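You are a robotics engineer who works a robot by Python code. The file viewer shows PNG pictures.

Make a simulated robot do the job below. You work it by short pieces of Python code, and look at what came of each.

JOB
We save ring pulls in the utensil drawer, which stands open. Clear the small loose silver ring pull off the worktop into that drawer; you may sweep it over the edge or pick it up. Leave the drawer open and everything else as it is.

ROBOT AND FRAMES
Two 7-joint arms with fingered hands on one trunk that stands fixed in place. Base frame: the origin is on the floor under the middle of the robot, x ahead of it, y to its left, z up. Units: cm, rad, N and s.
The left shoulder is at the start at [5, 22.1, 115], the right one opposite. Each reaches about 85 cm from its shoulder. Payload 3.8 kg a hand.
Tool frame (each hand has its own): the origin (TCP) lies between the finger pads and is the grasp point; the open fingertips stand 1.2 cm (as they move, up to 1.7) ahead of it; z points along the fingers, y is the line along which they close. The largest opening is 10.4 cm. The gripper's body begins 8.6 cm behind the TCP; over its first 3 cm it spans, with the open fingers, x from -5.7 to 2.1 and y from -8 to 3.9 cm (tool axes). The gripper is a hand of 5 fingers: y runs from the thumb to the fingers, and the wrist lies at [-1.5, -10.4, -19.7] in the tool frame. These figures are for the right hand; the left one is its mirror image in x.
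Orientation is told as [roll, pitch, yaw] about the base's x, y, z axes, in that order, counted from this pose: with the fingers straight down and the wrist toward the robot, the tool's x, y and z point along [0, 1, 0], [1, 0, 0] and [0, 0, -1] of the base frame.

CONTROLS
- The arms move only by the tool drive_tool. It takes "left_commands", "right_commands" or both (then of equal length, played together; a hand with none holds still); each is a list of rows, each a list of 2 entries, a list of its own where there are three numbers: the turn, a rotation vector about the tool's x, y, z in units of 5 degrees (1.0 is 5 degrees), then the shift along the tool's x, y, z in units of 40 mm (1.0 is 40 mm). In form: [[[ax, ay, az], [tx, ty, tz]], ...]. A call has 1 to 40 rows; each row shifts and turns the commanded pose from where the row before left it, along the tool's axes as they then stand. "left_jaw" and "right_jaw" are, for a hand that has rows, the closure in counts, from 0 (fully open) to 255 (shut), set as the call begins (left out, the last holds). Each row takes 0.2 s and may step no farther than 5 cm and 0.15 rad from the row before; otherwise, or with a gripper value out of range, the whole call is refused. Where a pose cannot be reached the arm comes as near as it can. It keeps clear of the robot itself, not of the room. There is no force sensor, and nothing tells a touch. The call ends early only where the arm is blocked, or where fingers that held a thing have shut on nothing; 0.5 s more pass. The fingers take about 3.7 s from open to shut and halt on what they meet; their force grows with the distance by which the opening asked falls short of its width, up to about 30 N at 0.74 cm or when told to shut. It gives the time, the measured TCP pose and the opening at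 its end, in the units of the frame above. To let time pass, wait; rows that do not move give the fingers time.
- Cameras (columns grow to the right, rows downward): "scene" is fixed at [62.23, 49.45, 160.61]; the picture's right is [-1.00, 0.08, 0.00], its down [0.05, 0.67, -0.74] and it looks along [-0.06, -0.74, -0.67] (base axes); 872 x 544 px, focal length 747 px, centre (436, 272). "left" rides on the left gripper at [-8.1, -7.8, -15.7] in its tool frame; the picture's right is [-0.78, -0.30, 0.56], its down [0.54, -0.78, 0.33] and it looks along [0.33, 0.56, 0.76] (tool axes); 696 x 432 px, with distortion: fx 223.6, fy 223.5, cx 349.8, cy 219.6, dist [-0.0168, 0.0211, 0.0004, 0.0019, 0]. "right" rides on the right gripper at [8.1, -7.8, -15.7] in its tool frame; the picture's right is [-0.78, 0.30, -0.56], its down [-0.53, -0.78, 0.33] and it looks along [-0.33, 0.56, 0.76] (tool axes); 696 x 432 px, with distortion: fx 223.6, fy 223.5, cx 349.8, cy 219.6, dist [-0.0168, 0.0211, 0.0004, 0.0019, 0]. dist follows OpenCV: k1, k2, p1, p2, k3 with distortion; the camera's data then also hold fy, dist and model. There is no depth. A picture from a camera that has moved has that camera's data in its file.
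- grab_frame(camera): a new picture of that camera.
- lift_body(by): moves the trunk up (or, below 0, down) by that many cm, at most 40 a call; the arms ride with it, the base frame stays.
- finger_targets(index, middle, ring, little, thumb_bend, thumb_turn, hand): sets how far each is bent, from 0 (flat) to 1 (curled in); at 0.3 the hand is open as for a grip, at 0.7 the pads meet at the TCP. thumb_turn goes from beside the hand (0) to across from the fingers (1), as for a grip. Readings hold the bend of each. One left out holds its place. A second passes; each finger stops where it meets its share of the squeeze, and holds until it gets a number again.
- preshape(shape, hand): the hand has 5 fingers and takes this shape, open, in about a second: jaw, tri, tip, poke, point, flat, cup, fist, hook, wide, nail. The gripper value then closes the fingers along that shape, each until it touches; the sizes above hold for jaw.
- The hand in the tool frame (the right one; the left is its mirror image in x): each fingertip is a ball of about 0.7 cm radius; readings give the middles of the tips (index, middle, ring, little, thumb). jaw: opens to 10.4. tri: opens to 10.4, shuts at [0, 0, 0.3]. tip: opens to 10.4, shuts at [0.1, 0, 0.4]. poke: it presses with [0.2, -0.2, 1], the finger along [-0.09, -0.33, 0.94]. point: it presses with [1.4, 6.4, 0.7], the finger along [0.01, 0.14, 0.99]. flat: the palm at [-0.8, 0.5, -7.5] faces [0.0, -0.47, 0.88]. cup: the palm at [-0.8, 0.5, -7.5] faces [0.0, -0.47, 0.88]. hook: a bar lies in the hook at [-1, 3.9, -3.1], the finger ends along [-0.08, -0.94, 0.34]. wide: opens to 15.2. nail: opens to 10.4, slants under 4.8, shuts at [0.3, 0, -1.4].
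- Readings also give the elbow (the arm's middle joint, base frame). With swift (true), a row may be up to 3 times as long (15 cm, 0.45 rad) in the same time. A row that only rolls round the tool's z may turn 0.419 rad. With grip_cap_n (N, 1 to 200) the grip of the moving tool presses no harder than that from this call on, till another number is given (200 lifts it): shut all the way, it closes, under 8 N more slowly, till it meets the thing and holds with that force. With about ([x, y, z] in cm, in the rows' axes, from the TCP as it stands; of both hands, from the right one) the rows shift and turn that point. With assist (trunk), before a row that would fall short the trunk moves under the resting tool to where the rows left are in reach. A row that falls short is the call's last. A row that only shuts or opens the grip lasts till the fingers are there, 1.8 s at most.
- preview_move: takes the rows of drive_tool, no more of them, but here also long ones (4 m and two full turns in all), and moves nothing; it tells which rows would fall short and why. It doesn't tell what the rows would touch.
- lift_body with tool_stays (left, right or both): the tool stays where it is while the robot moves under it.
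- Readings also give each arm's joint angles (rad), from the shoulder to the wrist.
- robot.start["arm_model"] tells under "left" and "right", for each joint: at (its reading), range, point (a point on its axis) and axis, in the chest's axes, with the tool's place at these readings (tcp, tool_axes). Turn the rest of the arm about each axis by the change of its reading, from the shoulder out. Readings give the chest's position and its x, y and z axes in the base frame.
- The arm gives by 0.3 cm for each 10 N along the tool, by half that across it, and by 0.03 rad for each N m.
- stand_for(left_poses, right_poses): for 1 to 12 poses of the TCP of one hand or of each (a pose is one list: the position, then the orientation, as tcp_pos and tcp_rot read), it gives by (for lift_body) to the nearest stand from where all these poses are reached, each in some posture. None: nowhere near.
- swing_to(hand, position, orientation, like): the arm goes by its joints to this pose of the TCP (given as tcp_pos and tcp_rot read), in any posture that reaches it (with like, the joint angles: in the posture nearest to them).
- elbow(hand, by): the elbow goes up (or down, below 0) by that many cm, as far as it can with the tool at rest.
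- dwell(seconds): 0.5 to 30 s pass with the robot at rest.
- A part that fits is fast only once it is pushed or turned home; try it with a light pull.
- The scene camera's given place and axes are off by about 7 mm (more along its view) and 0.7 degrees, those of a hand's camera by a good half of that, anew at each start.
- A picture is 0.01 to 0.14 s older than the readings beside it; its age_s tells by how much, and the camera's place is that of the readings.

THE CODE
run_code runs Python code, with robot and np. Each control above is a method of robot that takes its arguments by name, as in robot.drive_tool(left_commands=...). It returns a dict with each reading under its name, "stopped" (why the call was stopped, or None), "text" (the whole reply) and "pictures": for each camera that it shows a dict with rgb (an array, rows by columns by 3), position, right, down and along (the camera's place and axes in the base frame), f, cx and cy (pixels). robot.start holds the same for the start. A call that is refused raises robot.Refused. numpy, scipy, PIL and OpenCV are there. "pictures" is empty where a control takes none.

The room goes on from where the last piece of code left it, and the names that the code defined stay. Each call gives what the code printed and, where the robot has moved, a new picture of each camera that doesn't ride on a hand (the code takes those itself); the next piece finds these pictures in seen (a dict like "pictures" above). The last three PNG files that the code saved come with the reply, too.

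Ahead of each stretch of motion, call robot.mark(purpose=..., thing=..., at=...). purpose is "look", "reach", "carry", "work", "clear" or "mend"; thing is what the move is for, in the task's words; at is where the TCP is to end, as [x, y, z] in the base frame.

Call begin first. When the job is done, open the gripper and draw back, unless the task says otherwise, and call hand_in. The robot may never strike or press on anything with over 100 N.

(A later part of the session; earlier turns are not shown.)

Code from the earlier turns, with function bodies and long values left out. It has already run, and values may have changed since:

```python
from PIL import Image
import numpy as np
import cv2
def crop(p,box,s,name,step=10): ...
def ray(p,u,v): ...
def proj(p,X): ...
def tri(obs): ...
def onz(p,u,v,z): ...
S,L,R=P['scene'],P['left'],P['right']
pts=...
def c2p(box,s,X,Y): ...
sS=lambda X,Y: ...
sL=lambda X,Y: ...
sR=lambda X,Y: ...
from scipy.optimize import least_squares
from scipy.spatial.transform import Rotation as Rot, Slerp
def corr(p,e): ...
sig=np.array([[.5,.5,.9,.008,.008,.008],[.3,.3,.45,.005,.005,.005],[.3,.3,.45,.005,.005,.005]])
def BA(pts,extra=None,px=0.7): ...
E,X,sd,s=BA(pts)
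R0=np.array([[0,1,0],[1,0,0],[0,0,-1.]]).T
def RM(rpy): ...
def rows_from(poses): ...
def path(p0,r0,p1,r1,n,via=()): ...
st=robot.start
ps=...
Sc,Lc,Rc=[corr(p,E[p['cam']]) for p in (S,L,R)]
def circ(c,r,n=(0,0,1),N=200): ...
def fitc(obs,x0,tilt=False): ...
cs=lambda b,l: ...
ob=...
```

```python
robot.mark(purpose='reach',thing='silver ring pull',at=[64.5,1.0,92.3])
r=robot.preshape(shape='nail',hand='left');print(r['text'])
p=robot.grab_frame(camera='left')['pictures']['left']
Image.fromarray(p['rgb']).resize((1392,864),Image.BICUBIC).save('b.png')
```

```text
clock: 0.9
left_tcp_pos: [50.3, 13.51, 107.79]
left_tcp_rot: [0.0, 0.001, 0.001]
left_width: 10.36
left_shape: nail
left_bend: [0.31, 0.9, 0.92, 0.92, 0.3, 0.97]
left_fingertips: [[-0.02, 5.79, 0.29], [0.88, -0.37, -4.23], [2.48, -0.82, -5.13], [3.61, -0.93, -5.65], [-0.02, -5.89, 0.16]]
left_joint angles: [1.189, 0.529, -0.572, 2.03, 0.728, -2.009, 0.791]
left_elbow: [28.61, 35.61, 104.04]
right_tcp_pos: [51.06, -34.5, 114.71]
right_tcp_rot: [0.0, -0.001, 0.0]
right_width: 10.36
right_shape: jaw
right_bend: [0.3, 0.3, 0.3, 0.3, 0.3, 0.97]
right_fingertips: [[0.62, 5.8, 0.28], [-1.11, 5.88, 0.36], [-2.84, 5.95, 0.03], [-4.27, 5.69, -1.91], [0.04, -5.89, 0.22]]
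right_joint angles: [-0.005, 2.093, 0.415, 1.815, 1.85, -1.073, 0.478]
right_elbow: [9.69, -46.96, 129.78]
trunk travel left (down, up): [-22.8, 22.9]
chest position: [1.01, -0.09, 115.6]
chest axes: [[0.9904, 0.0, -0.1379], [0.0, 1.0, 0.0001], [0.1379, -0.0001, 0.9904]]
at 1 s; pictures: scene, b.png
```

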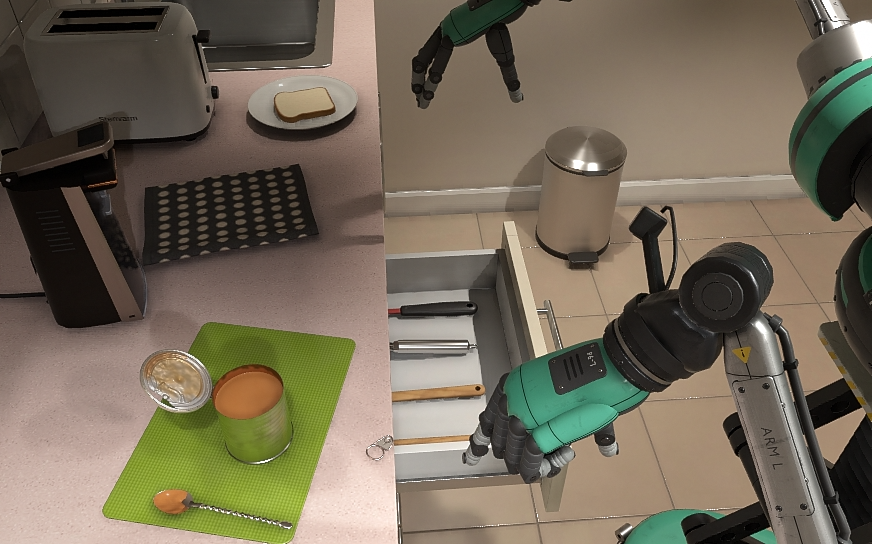

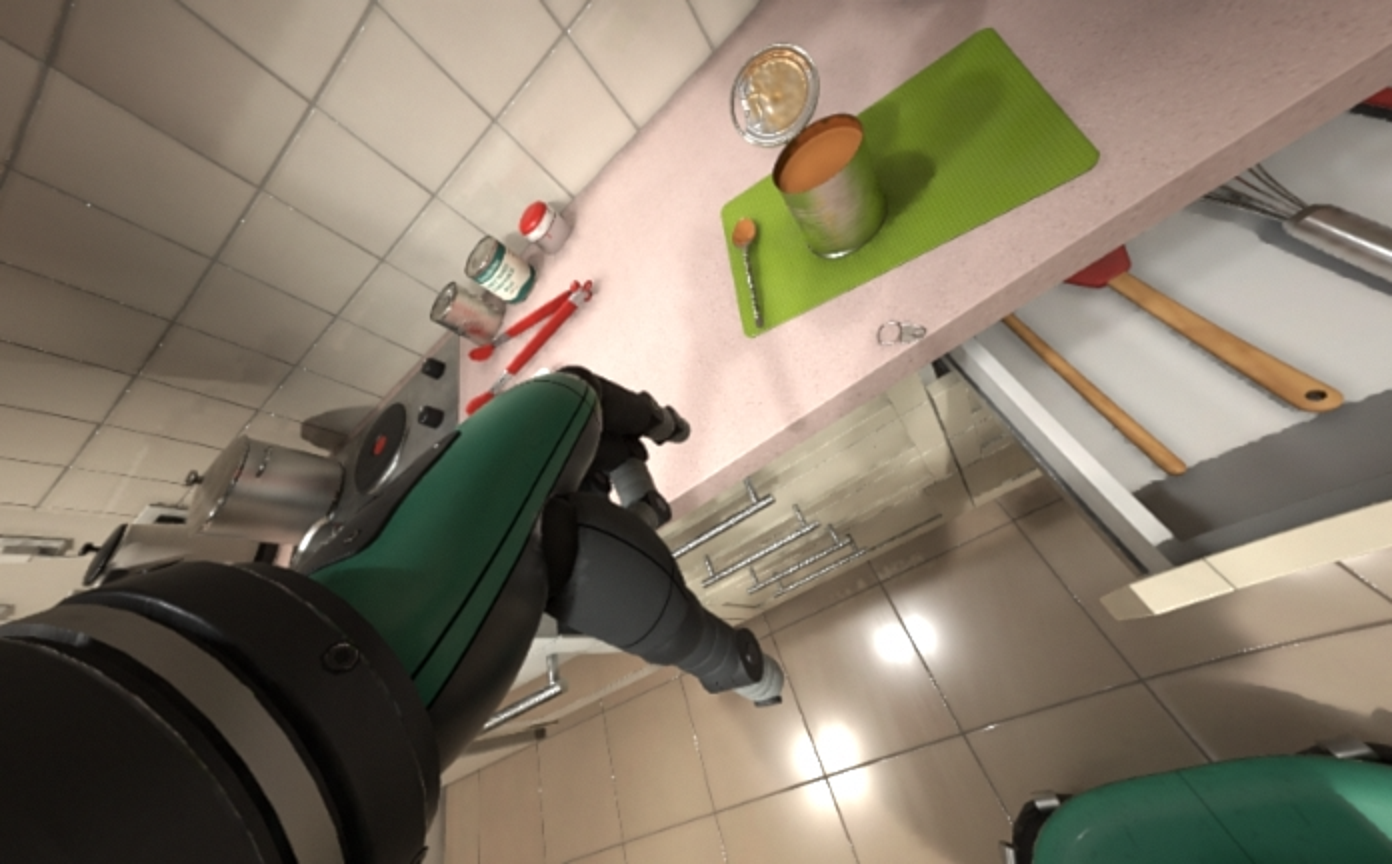

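```python
def show(r):
    for k in ['stopped','clock','left_tcp_pos','left_tcp_rot','left_width','left_bend','left_fingertips','left_joint angles','left_elbow','chest position']: print(k,r.get(k))
cur=[np.array(r['left_tcp_pos']),np.array(r['left_tcp_rot'])]
def go(p,rot,n,via=(),**kw):
    rows=rows_from(path(cur[0],cur[1],p,rot,n,via))
    r=robot.drive_tool(left_commands=rows,**kw)
    cur[0]=np.array(p,float);cur[1]=np.array(rot,float);show(r);return r
robot.mark(purpose='reach',thing='silver ring pull',at=[64.6,1.15,94])
r=go([64.6,1.15,94],[0,0,-0.72],13,via=[[63,2.5,104]],left_jaw=174)
L1=robot.grab_frame(camera='left')['pictures']['left'];L1['cam']=1
S1=robot.grab_frame(camera='scene')['pictures']['scene'];S1['cam']=0
R1=robot.grab_frame(camera='right')['pictures']['right'];R1['cam']=2
r1=r
crop(S1,(330,380,450,480),9,'a.png');crop(L1,(300,210,420,310),9,'b.png');crop(R1,(20,30,140,130),9,'c.png')
```

```text
stopped None
clock 4.0
left_tcp_pos [64.76, 1.25, 93.96]
left_tcp_rot [-0.002, 0.005, -0.718]
left_width 3.29
left_bend [0.7, 0.93, 0.95, 0.96, 0.5, 1.0]
left_fingertips [[-0.23, 2.3, -1.46], [0.93, -0.45, -4.76], [2.5, -0.66, -5.51], [3.69, -0.8, -6.2], [-0.19, -2.42, -1.49]]
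left_joint angles [1.257, 0.237, -0.826, 1.203, 0.925, -1.281, -0.049]
left_elbow [31.58, 26.7, 104.16]
chest position [1.02, -0.09, 115.6]
at 4 s; pictures: scene, a.png, b.png, c.png
```

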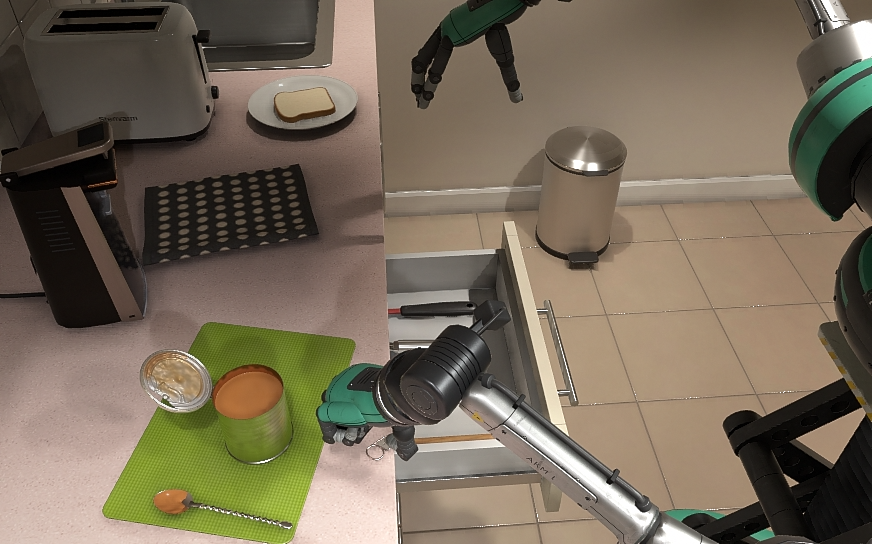

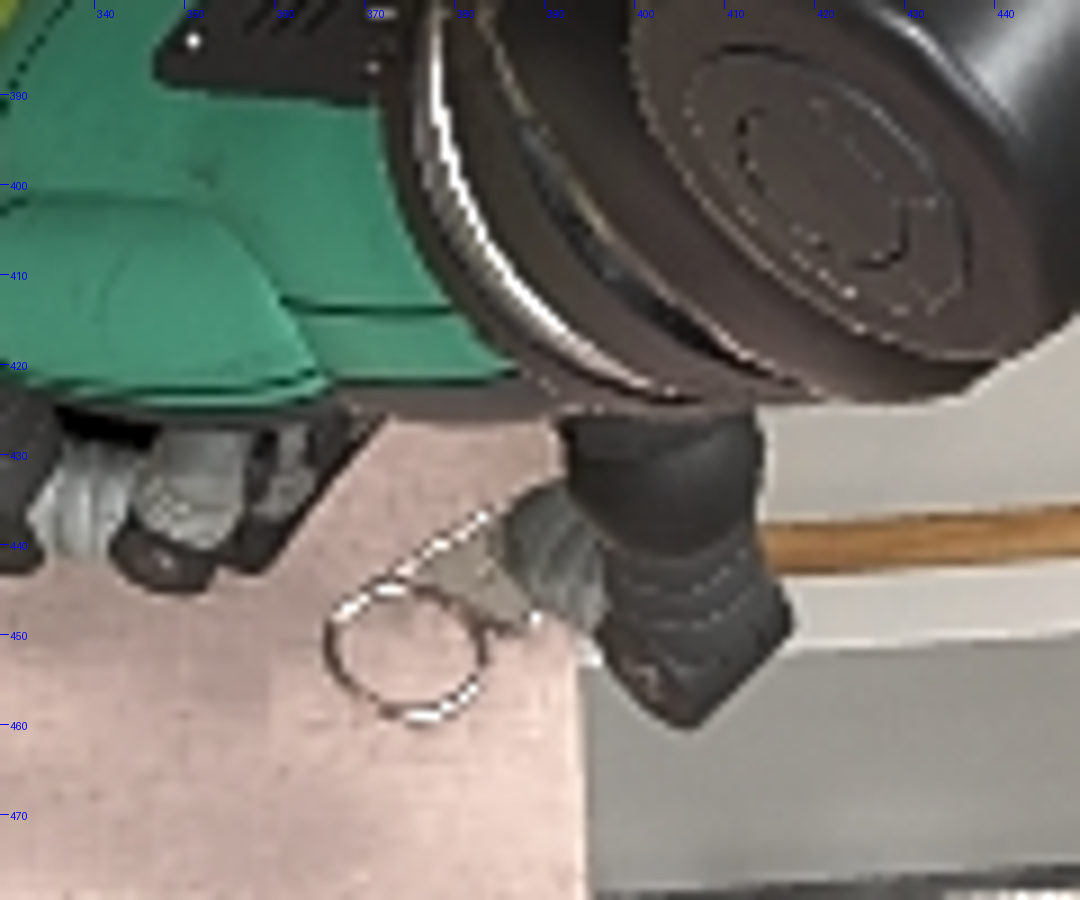

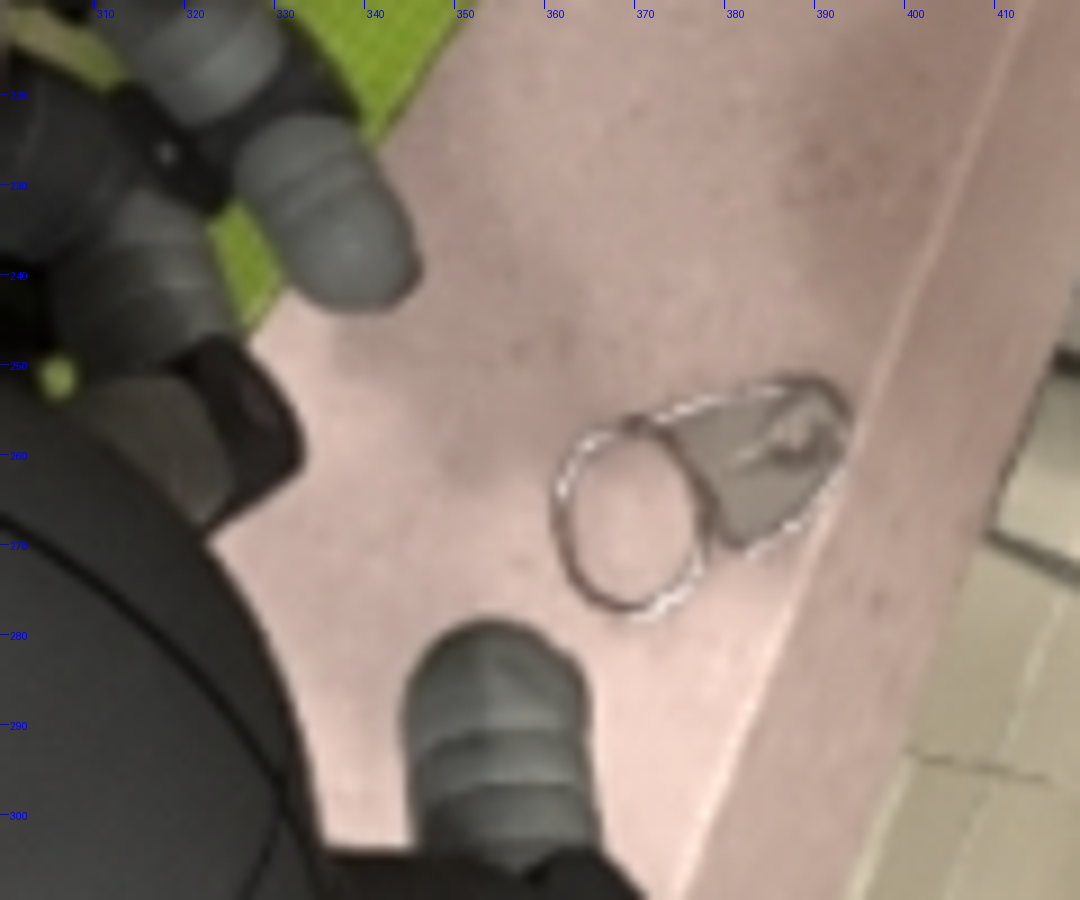

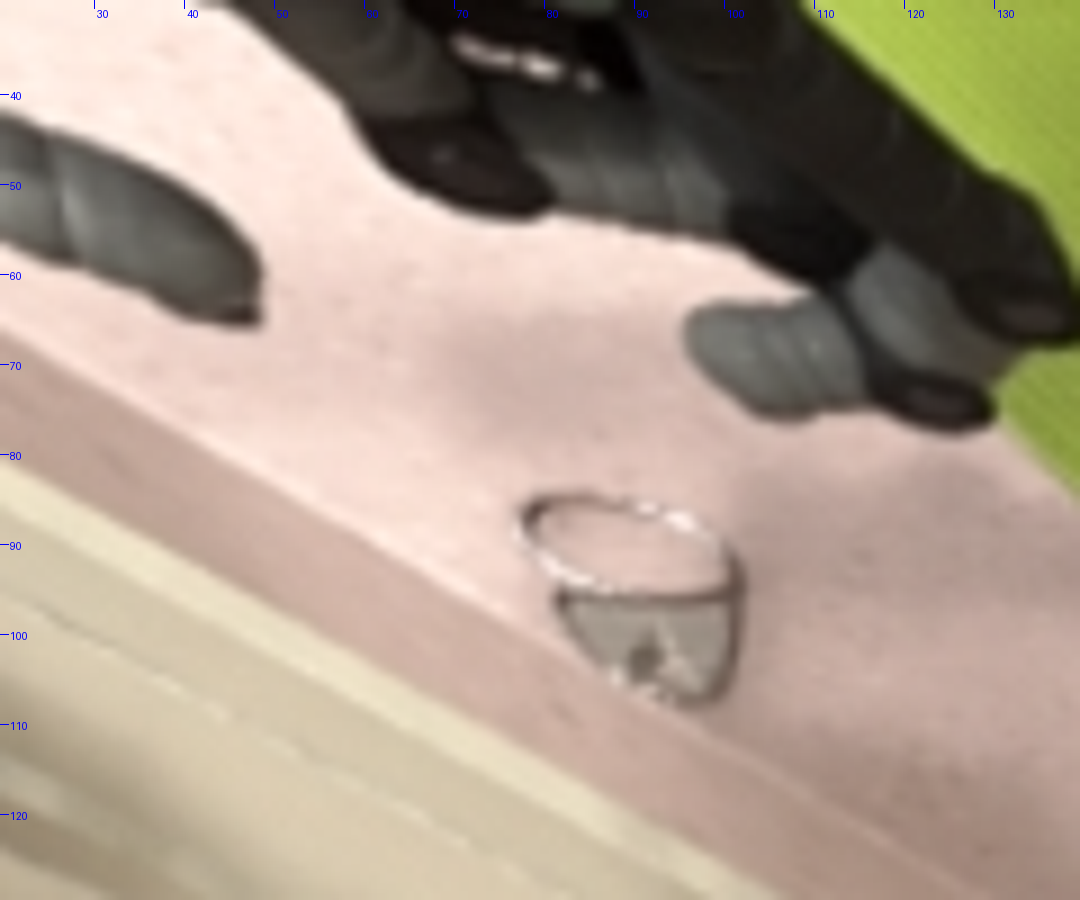

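```python
def tips(r): return np.array(r['left_tcp_pos'])+np.array(r['left_fingertips'])[[0,4]]@RM(r['left_tcp_rot']).T
T1=tips(r1);print(T1)
for p,b in ((S1,(330,380)),(L1,(300,210)),(R1,(20,30))):
    print(((proj(corr(p,E[p['cam']]),np.r_[T1,[X['ring'],X['rivet']]])-b+.5)*9).round(0))
Image.fromarray(L1['rgb']).resize((1392,864),Image.BICUBIC).save('b.png')
crop(L1,(380,0,696,260),4,'a.png',20)
crop(S1,(380,280,600,530),4,'c.png',20)
```

```text
[[66.3482697  -0.43892732 95.40893887]
 [62.82004088  2.69629788 95.46245834]]
[[242. 329.]
 [547. 525.]
 [408. 651.]
 [516. 537.]]
[[336. 222.]
 [479. 685.]
 [640. 525.]
 [802. 433.]]
[[776. 350.]
 [170. 221.]
 [629. 552.]
 [672. 668.]]
at 4 s; pictures: b.png, a.png, c.png
```

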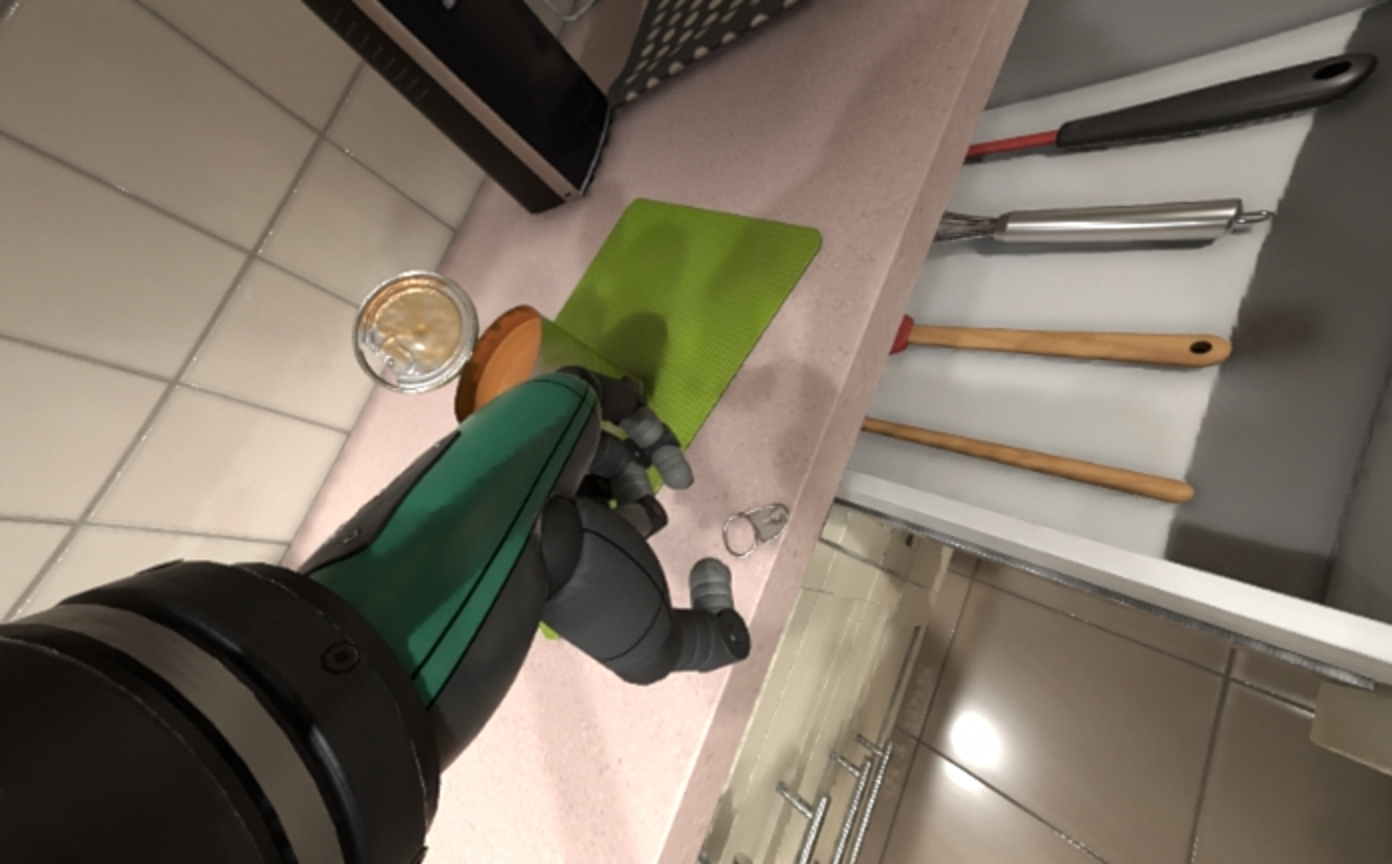

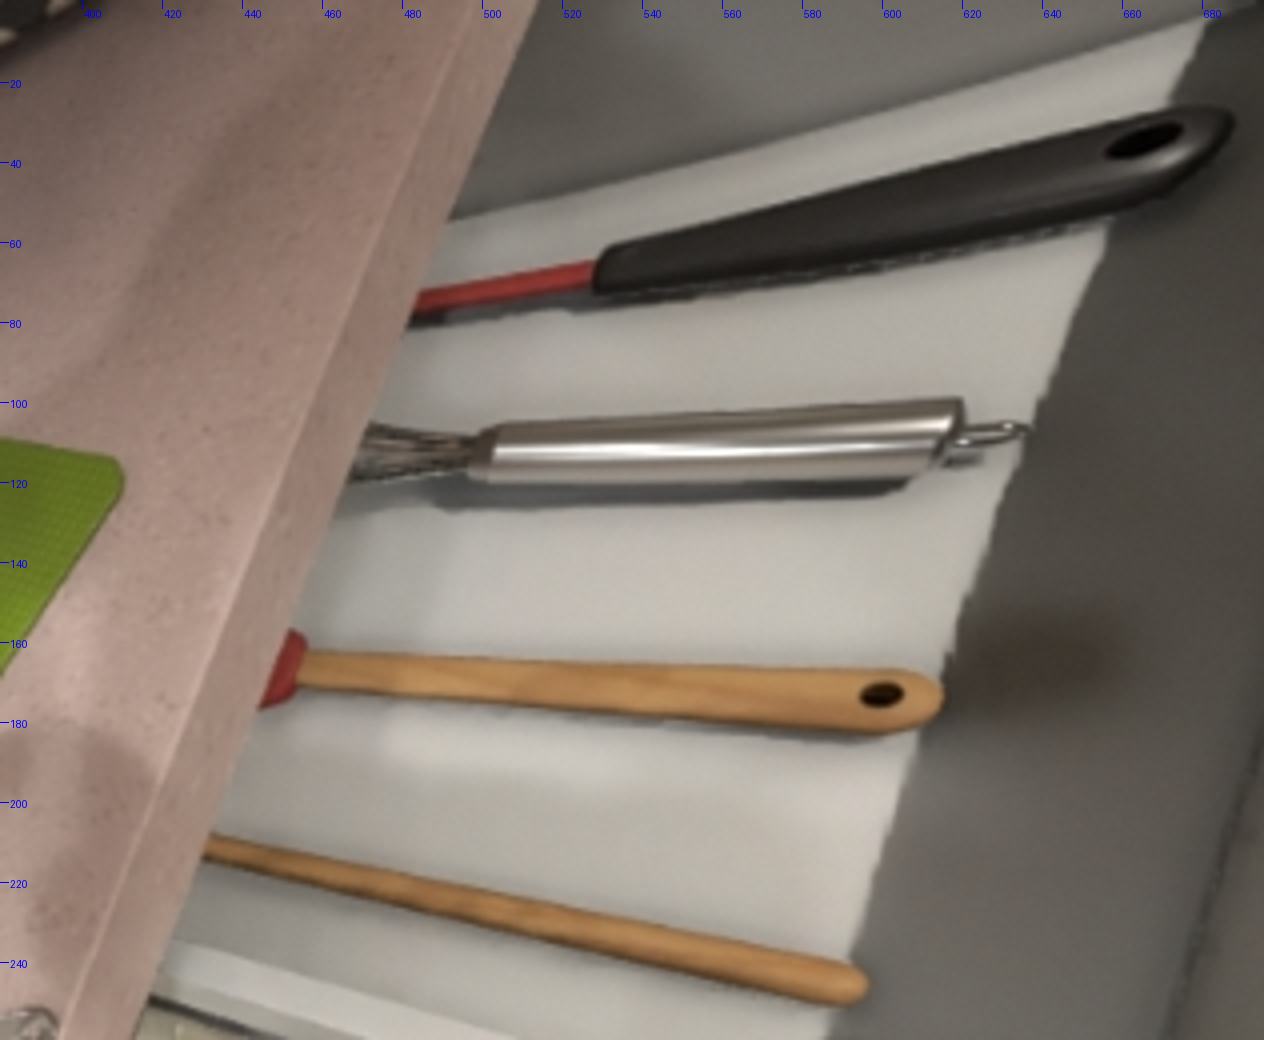

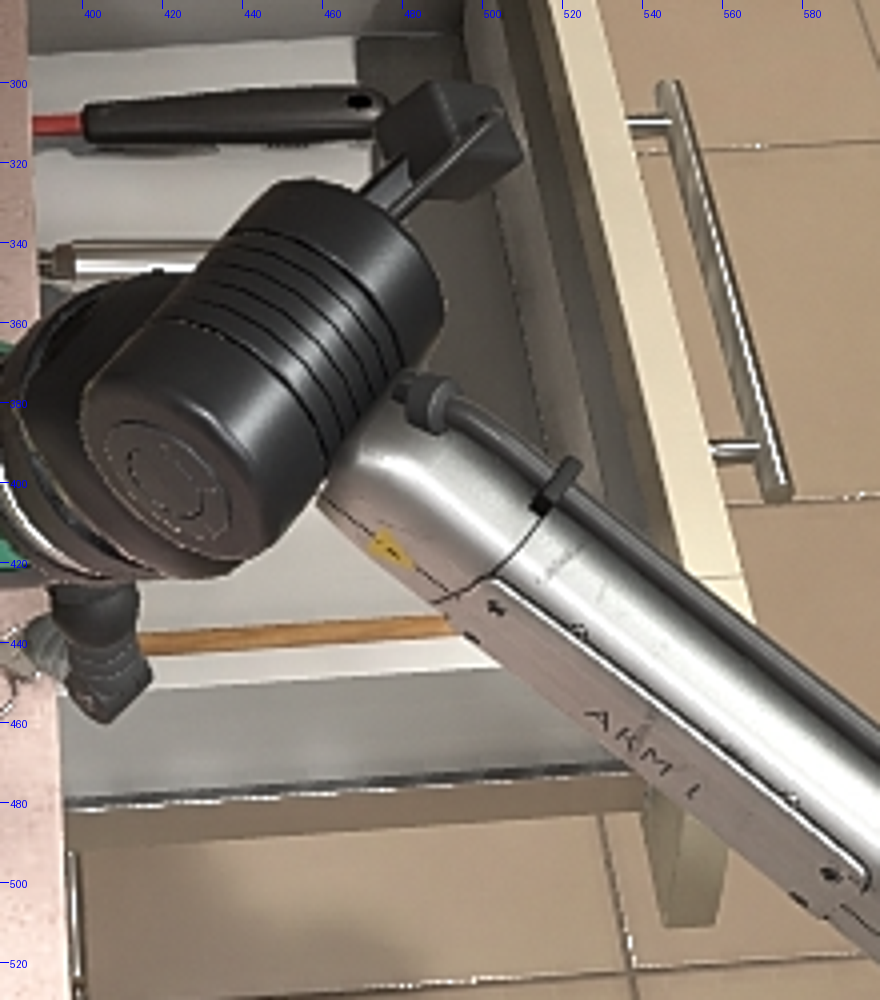

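```python
a=lambda X,Y:(L1,*c2p((300,210),9,X,Y)); b=lambda X,Y:(L1,*c2p((380,0),4,X,Y))
pts['ring'].append(a(632,521));pts['rivet'].append(a(797,432));pts['spatula hole'].append(b(882,694));pts['black hole'].append(b(1144,140));pts['mat1'].append(b(120,463));pts['mat2'].append((L1,317.5,99))
known=[(T1[0],a(345,240)),(T1[1],a(493,705)),(T1[0],(R1,*c2p((20,30),9,762,358))),(T1[1],(R1,*c2p((20,30),9,170,240))),(T1[1],(S1,*c2p((330,380),9,555,535)))]
def extra(E,X):
    r=[(proj(corr(p,E[p['cam']]),T)[0]-[u,v])/1.2 for T,(p,u,v) in known]
    r.append([(X['mat1'][2]-X['mat2'][2])/.1,(X['ring'][2]-X['mat1'][2]+.1)/.2])
    return np.concatenate(r)
for ex in (None,extra):
    E,X,sd,s=BA(pts,ex);print(E.round(3),s.cost)
    for k in ['ring','rivet','mat1','mat2','spatula hole','spoon w end','inner near left top']: print(k,X[k].round(2),sd[k].round(2))
    print(tri([(corr(p,E[p['cam']]),u,v) for p,u,v in pts['ring']]))
    L1c=corr(L1,E[1])
    for q in [(1020,20),(868,400),(685,890)]: print('edge',onz(L1c,*a(*q)[1:],X['ring'][2]-.1).round(2))
    for q in [(632,521),(840,395),(740,552),(660,415)]: print('pt',onz(L1c,*a(*q)[1:],X['ring'][2]).round(2))
```

```text
[[ 0.166 -0.238  0.183  0.004  0.005 -0.001]
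 [ 0.035 -0.29  -0.048  0.002  0.003 -0.001]
 [ 0.013  0.085  0.353  0.     0.005 -0.005]] 13.857356142429735
ring [64.59  0.81 91.06] [0.16 0.14 0.36]
rivet [63.22 -0.73 91.07] [0.16 0.13 0.36]
mat1 [ 66.89 -16.08  91.2 ] [0.18 0.15 0.36]
mat2 [ 86.3  -21.03  90.85] [0.3  0.21 0.39]
spatula hole [ 50.33 -18.41  77.36] [0.12 0.15 0.44]
spoon w end [ 49.25 -10.31  76.99] [0.13 0.13 0.48]
inner near left top [44.91 -5.14 83.37] [0.12 0.12 0.42]
(array([64.6 ,  0.8 , 91.06]), [0.04, 0.01, 0.02, 0.04])
edge [62.58 -5.51 90.96]
edge [62.61 -1.28 90.96]
edge [62.52  3.85 90.96]
pt [64.56  0.81 91.06]
pt [62.87 -1.22 91.06]
pt [63.26  0.64 91.06]
pt [64.73 -0.33 91.06]
[[ 0.287 -0.043 -0.399  0.007  0.003  0.   ]
 [-0.213 -0.132 -0.218  0.004  0.001 -0.004]
 [ 0.119  0.002  0.071  0.004  0.006 -0.006]] 18.680297118753025
ring [64.71  1.04 91.23] [0.08 0.07 0.12]
rivet [63.33 -0.51 91.24] [0.08 0.06 0.13]
mat1 [ 67.06 -15.97  91.31] [0.11 0.1  0.14]
mat2 [ 86.43 -20.79  91.23] [0.18 0.15 0.15]
spatula hole [ 50.44 -18.3   77.47] [0.09 0.12 0.24]
spoon w end [ 49.33 -10.16  77.07] [0.11 0.11 0.3 ]
inner near left top [44.95 -4.98 83.46] [0.1  0.1  0.24]
(array([64.71,  1.03, 91.23]), [0.04, 0.03, 0.03, 0.02])
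edge [62.72 -5.32 91.13]
edge [62.74 -1.06 91.13]
edge [62.63  4.08 91.13]
pt [64.69  1.04 91.23]
pt [62.99 -1.   91.23]
pt [63.38  0.86 91.23]
pt [64.86 -0.11 91.23]
at 4 s; pictures: none, as the robot has not moved
```

```python
cur[0]=np.array(r['left_tcp_pos']);cur[1]=np.array(r['left_tcp_rot'])
robot.mark(purpose='reach',thing='silver ring pull',at=[64.7,0.95,90.2])
r=go([64.7,0.95,90.8],[0,0,-0.72],5)
def look():
    o=[]
    for i,c in enumerate(['scene','left','right']):
        p=robot.grab_frame(camera=c)['pictures'][c];p['cam']=i;o.append(p)
    return o
def views(o):
    crop(o[0],(330,400,450,500),9,'a.png');crop(o[1],(300,210,420,310),9,'b.png');crop(o[2],(30,40,150,140),9,'c.png')
o2=look();views(o2);r2=r;print(tips(r))
print(((proj(corr(o2[1],E[1]),np.r_[tips(r),[X['ring'],X['rivet']]])-(300,210)+.5)*9).round(0))
```

```text
stopped None
clock 5.3
left_tcp_pos [64.67, 0.84, 90.86]
left_tcp_rot [0.004, -0.004, -0.726]
left_width 3.29
left_bend [0.7, 0.93, 0.95, 0.96, 0.5, 1.0]
left_fingertips [[-0.23, 2.3, -1.46], [0.93, -0.45, -4.76], [2.5, -0.66, -5.51], [3.69, -0.8, -6.2], [-0.19, -2.42, -1.49]]
left_joint angles [1.204, 0.237, -0.841, 1.201, 0.902, -1.222, -0.063]
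left_elbow [31.43, 26.85, 102.77]
chest position [1.02, -0.1, 115.6]
[[66.2290752  -0.85941373 92.32825663]
 [62.72570318  2.30399539 92.33953619]]
[[339. 234.]
 [482. 698.]
 [442. 496.]
 [618. 390.]]
at 5 s; pictures: scene, a.png, b.png, c.png
```

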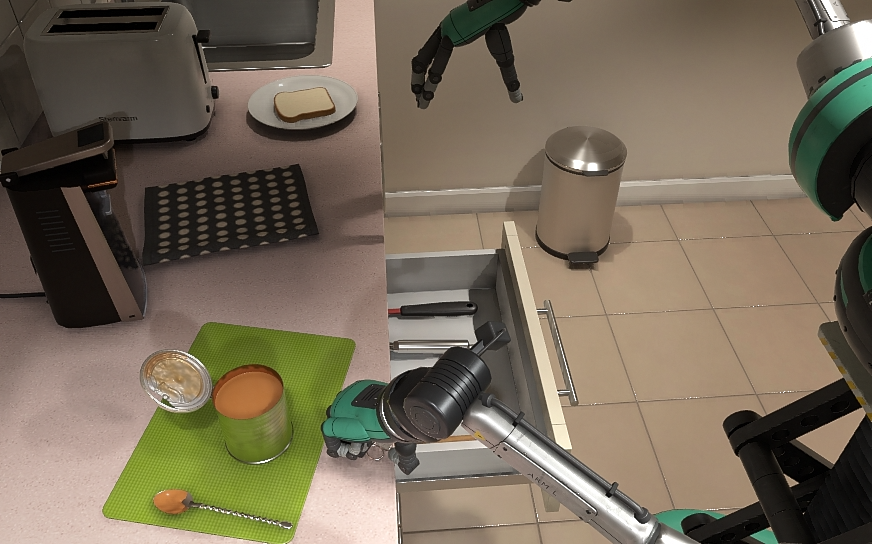

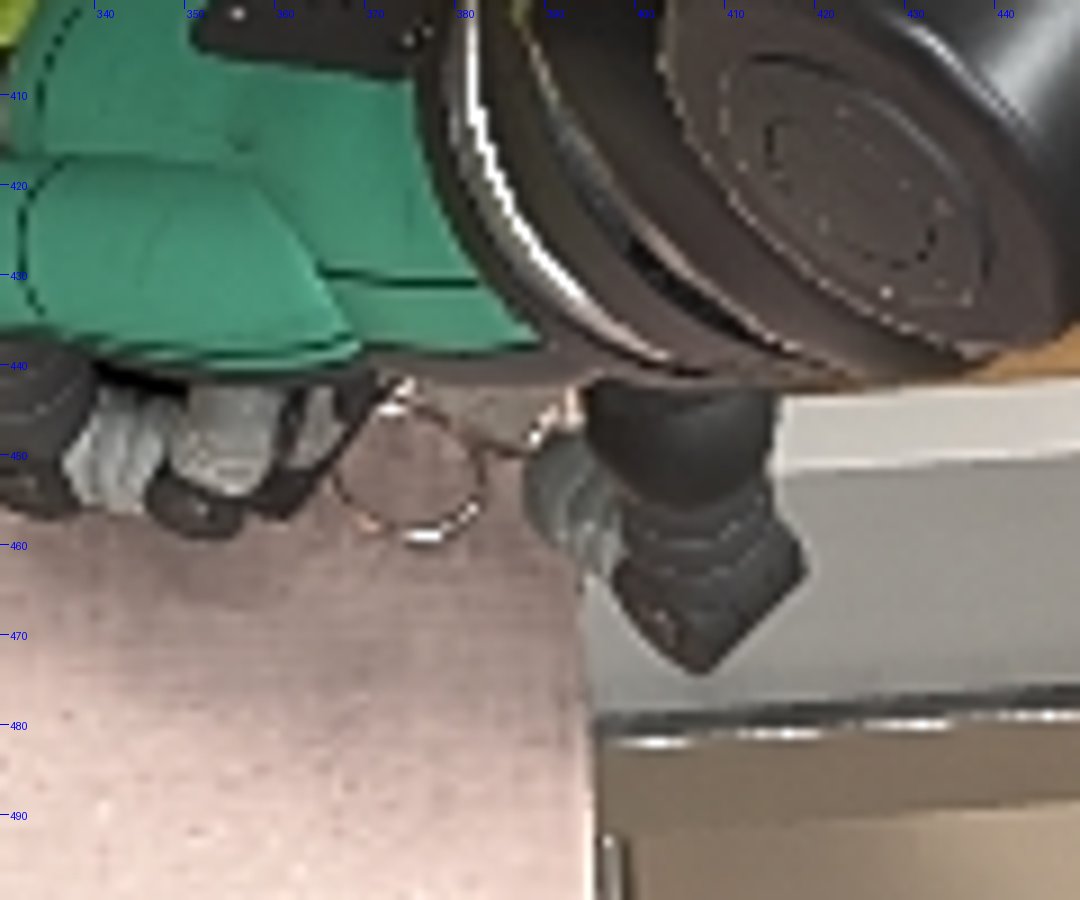

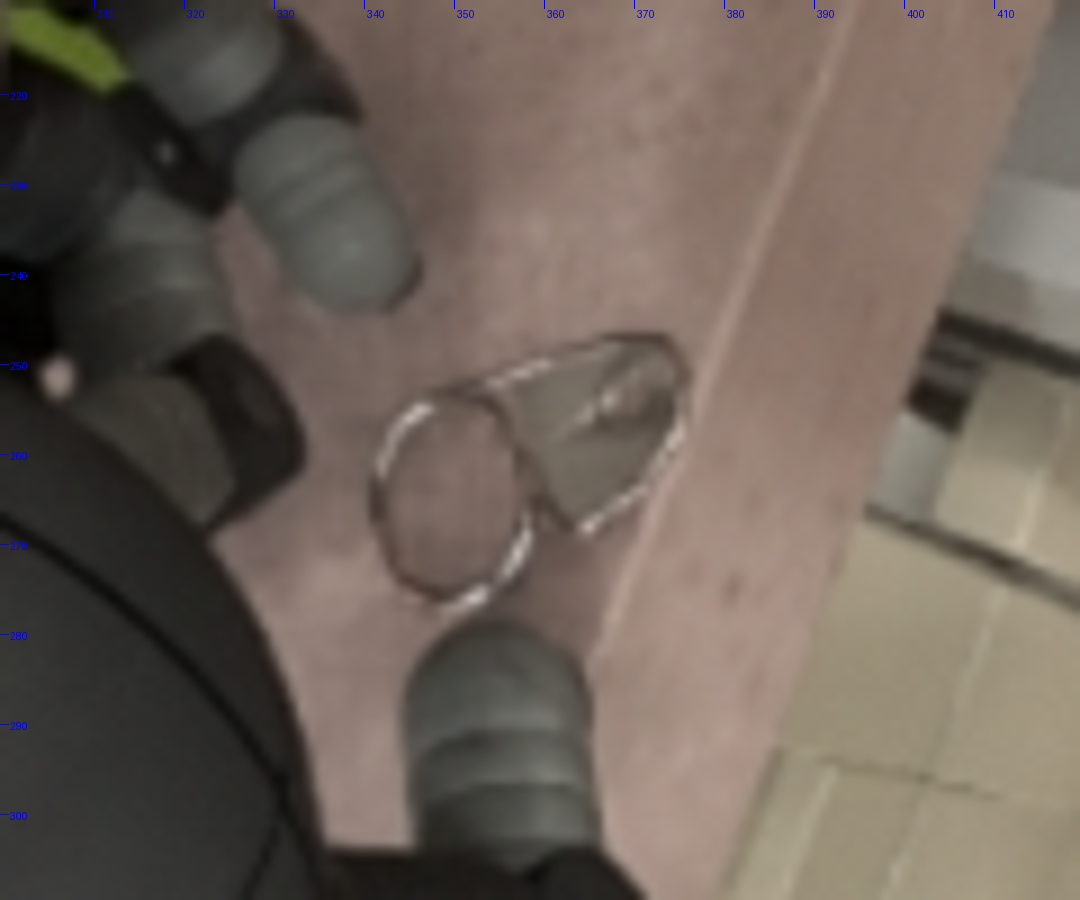

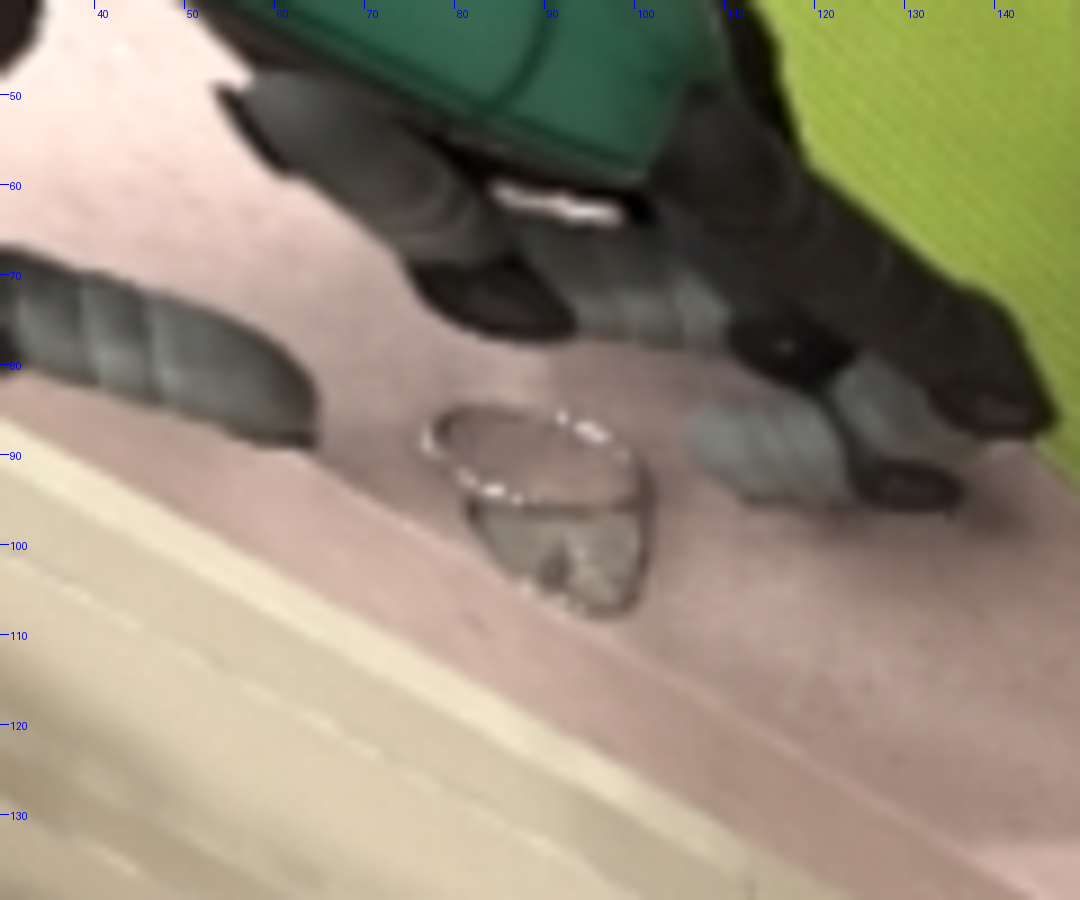

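```python
cur[0]=np.array(r['left_tcp_pos']);cur[1]=np.array(r['left_tcp_rot'])
r=go([64.82,0.92,90.14],[0.001,-0.001,-0.724],3,grip_cap_n=5)
o3=look();views(o3);r3=r;print(tips(r))
print(((proj(corr(o3[1],E[1]),np.r_[tips(r),[X['ring'],X['rivet']]])-(300,210)+.5)*9).round(0))
```

```text
stopped None
clock 6.3
left_tcp_pos [64.84, 0.83, 90.34]
left_tcp_rot [0.0, -0.002, -0.718]
left_width 3.28
left_bend [0.7, 0.93, 0.95, 0.96, 0.5, 1.0]
left_fingertips [[-0.23, 2.3, -1.46], [0.93, -0.45, -4.76], [2.5, -0.66, -5.51], [3.69, -0.8, -6.2], [-0.19, -2.42, -1.49]]
left_joint angles [1.201, 0.232, -0.841, 1.182, 0.901, -1.211, -0.066]
left_elbow [30.95, 26.54, 102.61]
chest position [0.91, 0.04, 115.39]
[[66.41866796 -0.85441766 91.80459708]
 [62.89020454  2.2809329  91.82515702]]
[[339. 230.]
 [483. 690.]
 [424. 488.]
 [605. 380.]]
at 6 s; pictures: scene, a.png, b.png, c.png
```

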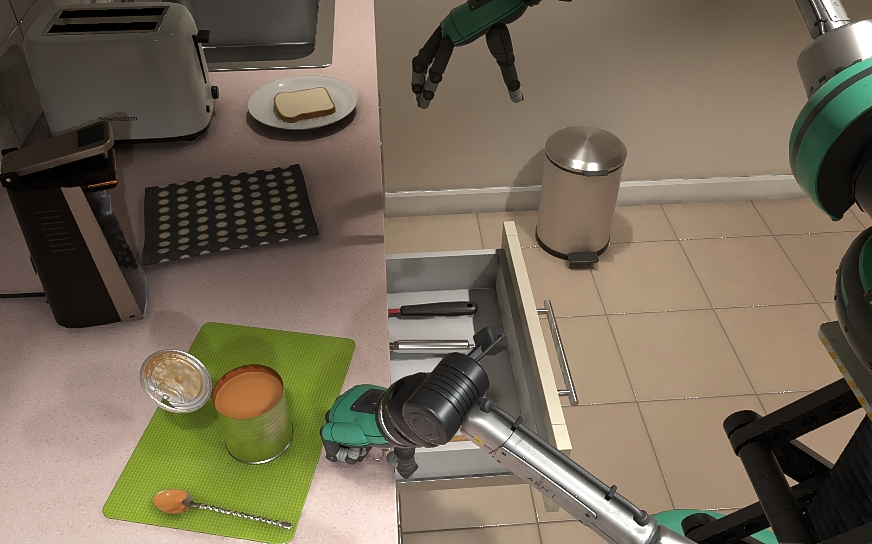

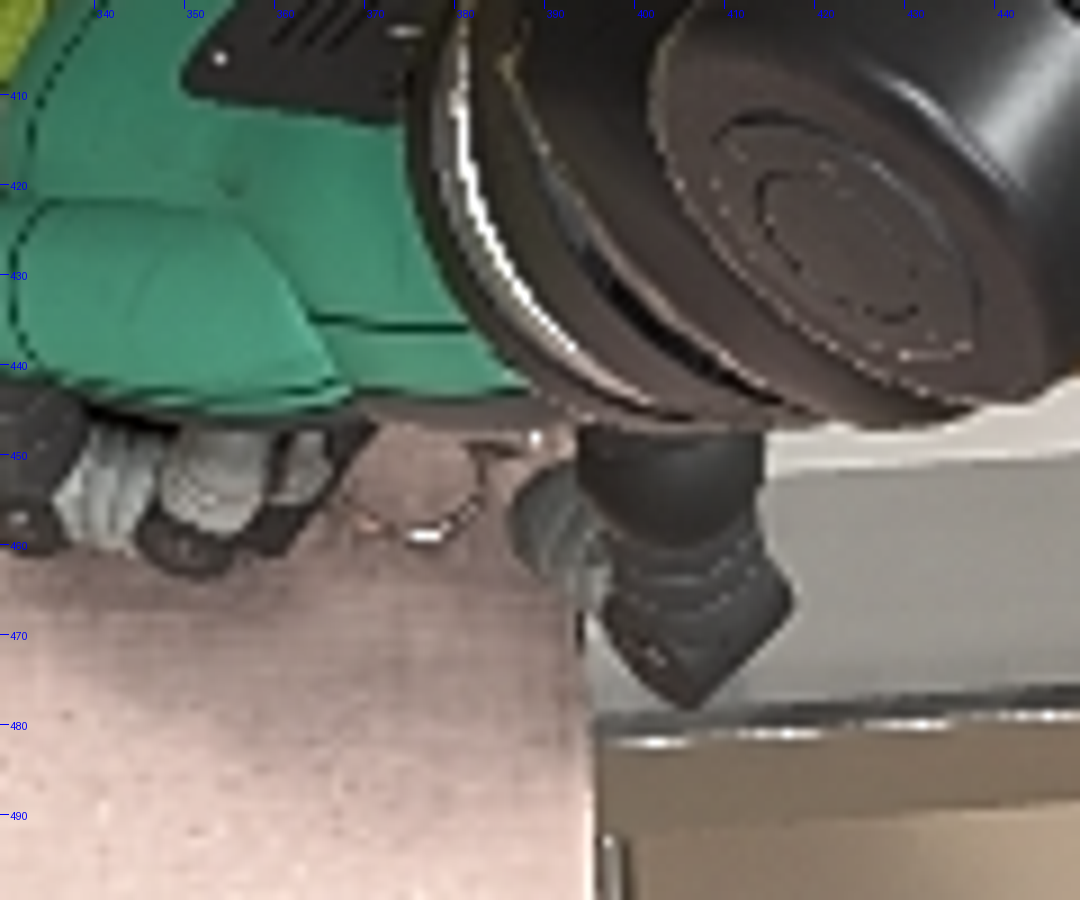

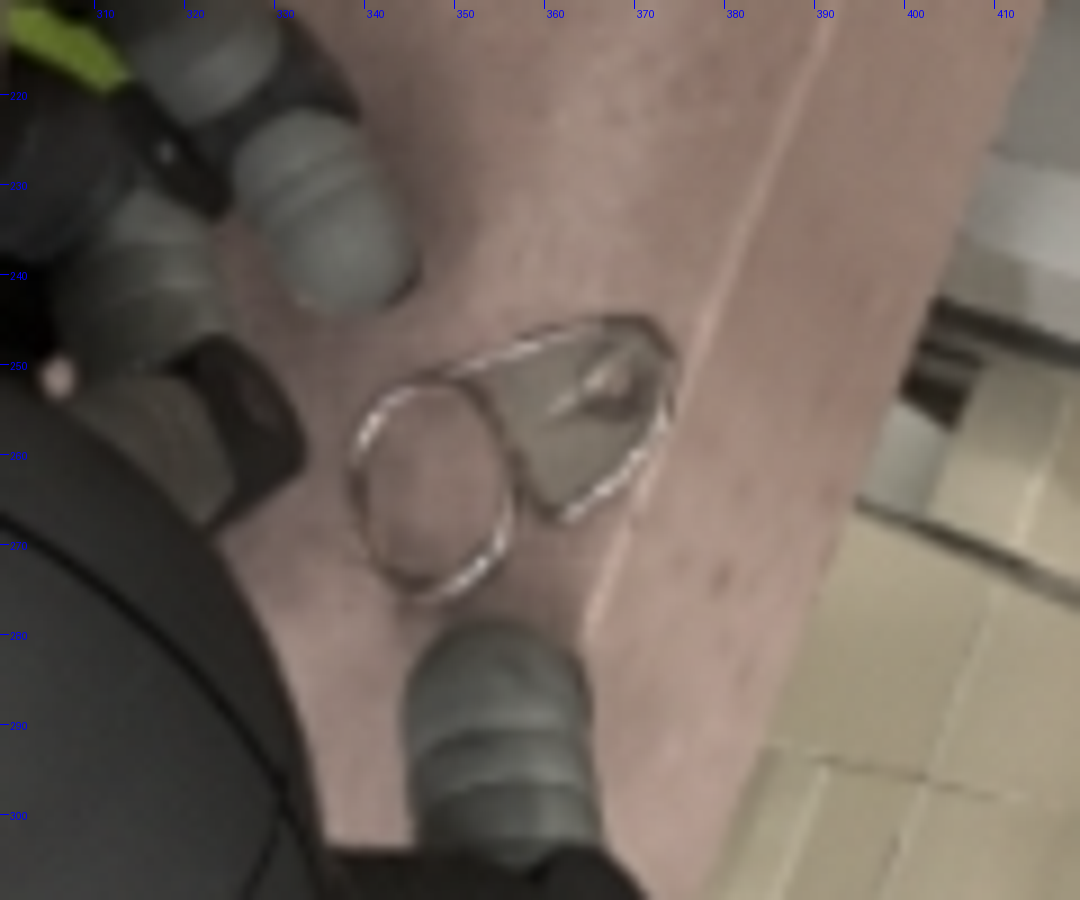

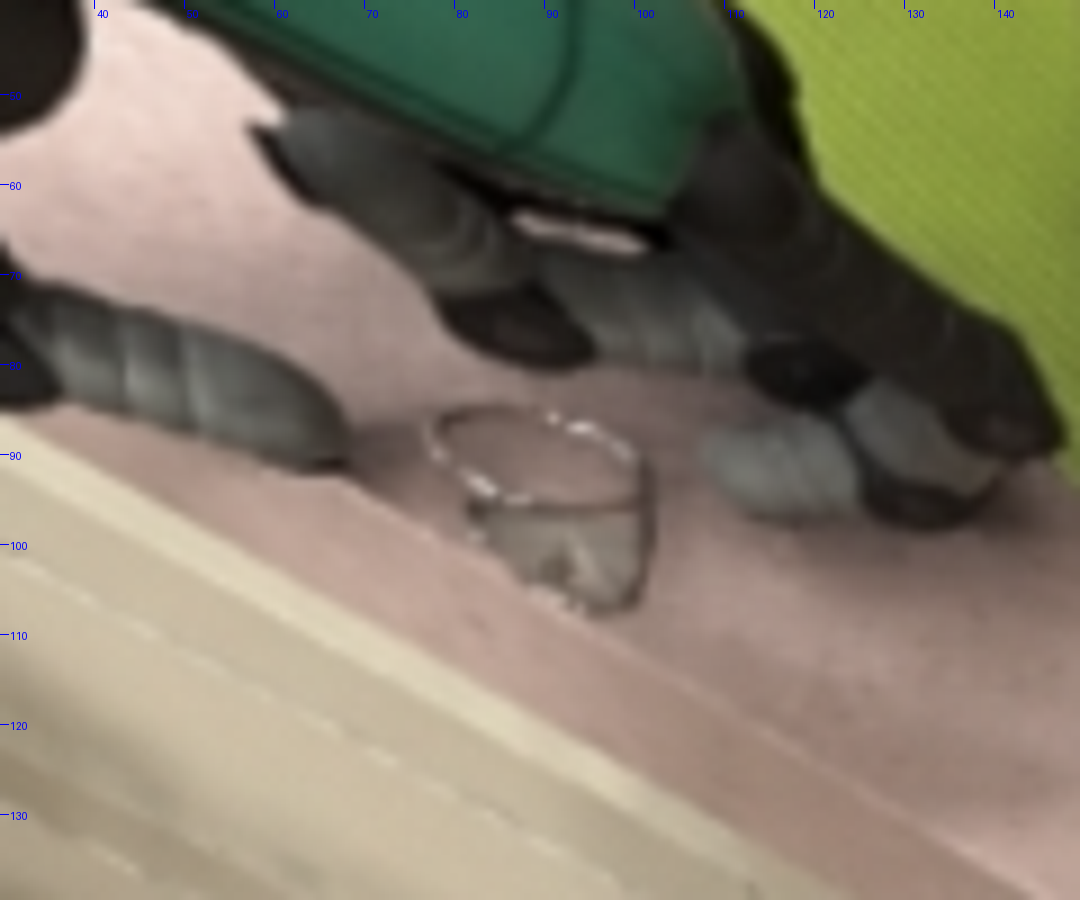

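```python
def shift(A,B,box):
    a=cv2.cvtColor(A,cv2.COLOR_RGB2GRAY).astype('f4');b=cv2.cvtColor(B,cv2.COLOR_RGB2GRAY).astype('f4')
    a=cv2.resize(a[box[1]:box[3],box[0]:box[2]],None,fx=10,fy=10,interpolation=cv2.INTER_CUBIC)
    b=cv2.resize(b[box[1]-3:box[3]+3,box[0]-3:box[2]+3],None,fx=10,fy=10,interpolation=cv2.INTER_CUBIC)
    m=cv2.matchTemplate(b,a,cv2.TM_CCOEFF_NORMED);l=cv2.minMaxLoc(m);return (np.array(l[3])-30)/10,round(l[1],3)
for A,B in ((L1,o2[1]),(o2[1],o3[1])):
    print([shift(A['rgb'],B['rgb'],bx) for bx in [(324,219,338,232),(346,288,364,310),(312,243,328,262)]])
g=robot.grab_frame(camera='left');print(g['text'])
for o in (o2,o3): print(o[1]['position'],o[2]['position'])
print(r2['right_tcp_pos'],r3['right_tcp_pos'],r2['chest axes'],r3['chest axes'],r2['right_joint angles'],r3['right_joint angles'])
pts2={k:list(v) for k,v in pts.items()}
pts2['ring']+= [(o2[1],*c2p((300,210),9,451,497)),(o3[1],*c2p((300,210),9,434,489))]
E2,X2,sd2,s=BA(pts2,extra);print(X2['ring'],X2['rivet'])
```

```text
[(array([ 0. , -0.1]), 0.997), (array([ 0.3, -0.1]), 0.989), (array([ 0.1, -0.1]), 0.958)]
[(array([-0.2, -0.3]), 0.996), (array([ 0.1, -0.2]), 0.996), (array([0., 0.]), 0.988)]
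taken
[ 53.26  -0.17 106.53] [ 43.33 -26.28 130.39]
[ 53.46  -0.13 106.1 ] [ 43.24 -26.29 130.42]
[51.1, -34.52, 114.66] [51.03, -34.53, 114.7] [[0.9904, 0.0, -0.138], [0.0, 1.0, 0.0002], [0.138, -0.0002, 0.9904]] [[0.9905, -0.0001, -0.1372], [0.0001, 1.0, 0.0002], [0.1372, -0.0002, 0.9905]] [-0.007, 2.093, 0.415, 1.813, 1.85, -1.073, 0.478] [-0.007, 2.093, 0.415, 1.813, 1.85, -1.073, 0.478]
[64.68845487  1.03666432 91.17811447] [63.32857051 -0.50619742 91.21700287]
at 6 s; pictures: none, as the robot has not moved
```

```python
Z=[[0,0,0],[0,0,0]]
r=robot.drive_tool(left_commands=[[[0,0,0],[0,0,0.12/4]]]+[Z]*7,left_jaw=255,grip_cap_n=5);show(r)
o4=look();views(o4);r4=r;print(tips(r))
```

```text
stopped None
clock 8.2
left_tcp_pos [64.68, 0.89, 90.23]
left_tcp_rot [-0.001, -0.005, -0.719]
left_width 1.7
left_bend [0.73, 0.98, 0.99, 1.0, 0.5, 1.0]
left_fingertips [[-0.27, 1.46, -1.38], [0.85, -0.3, -5.43], [2.46, -0.73, -6.19], [3.61, -0.85, -6.7], [-0.26, -1.74, -1.51]]
left_joint angles [1.199, 0.234, -0.84, 1.183, 0.901, -1.208, -0.068]
left_elbow [30.97, 26.74, 102.88]
chest position [0.91, 0.06, 115.38]
[[65.59647    -0.26917303 91.61755203]
 [63.19479582  1.84647528 91.7315404 ]]
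at 8 s; pictures: scene, a.png, b.png, c.png
```

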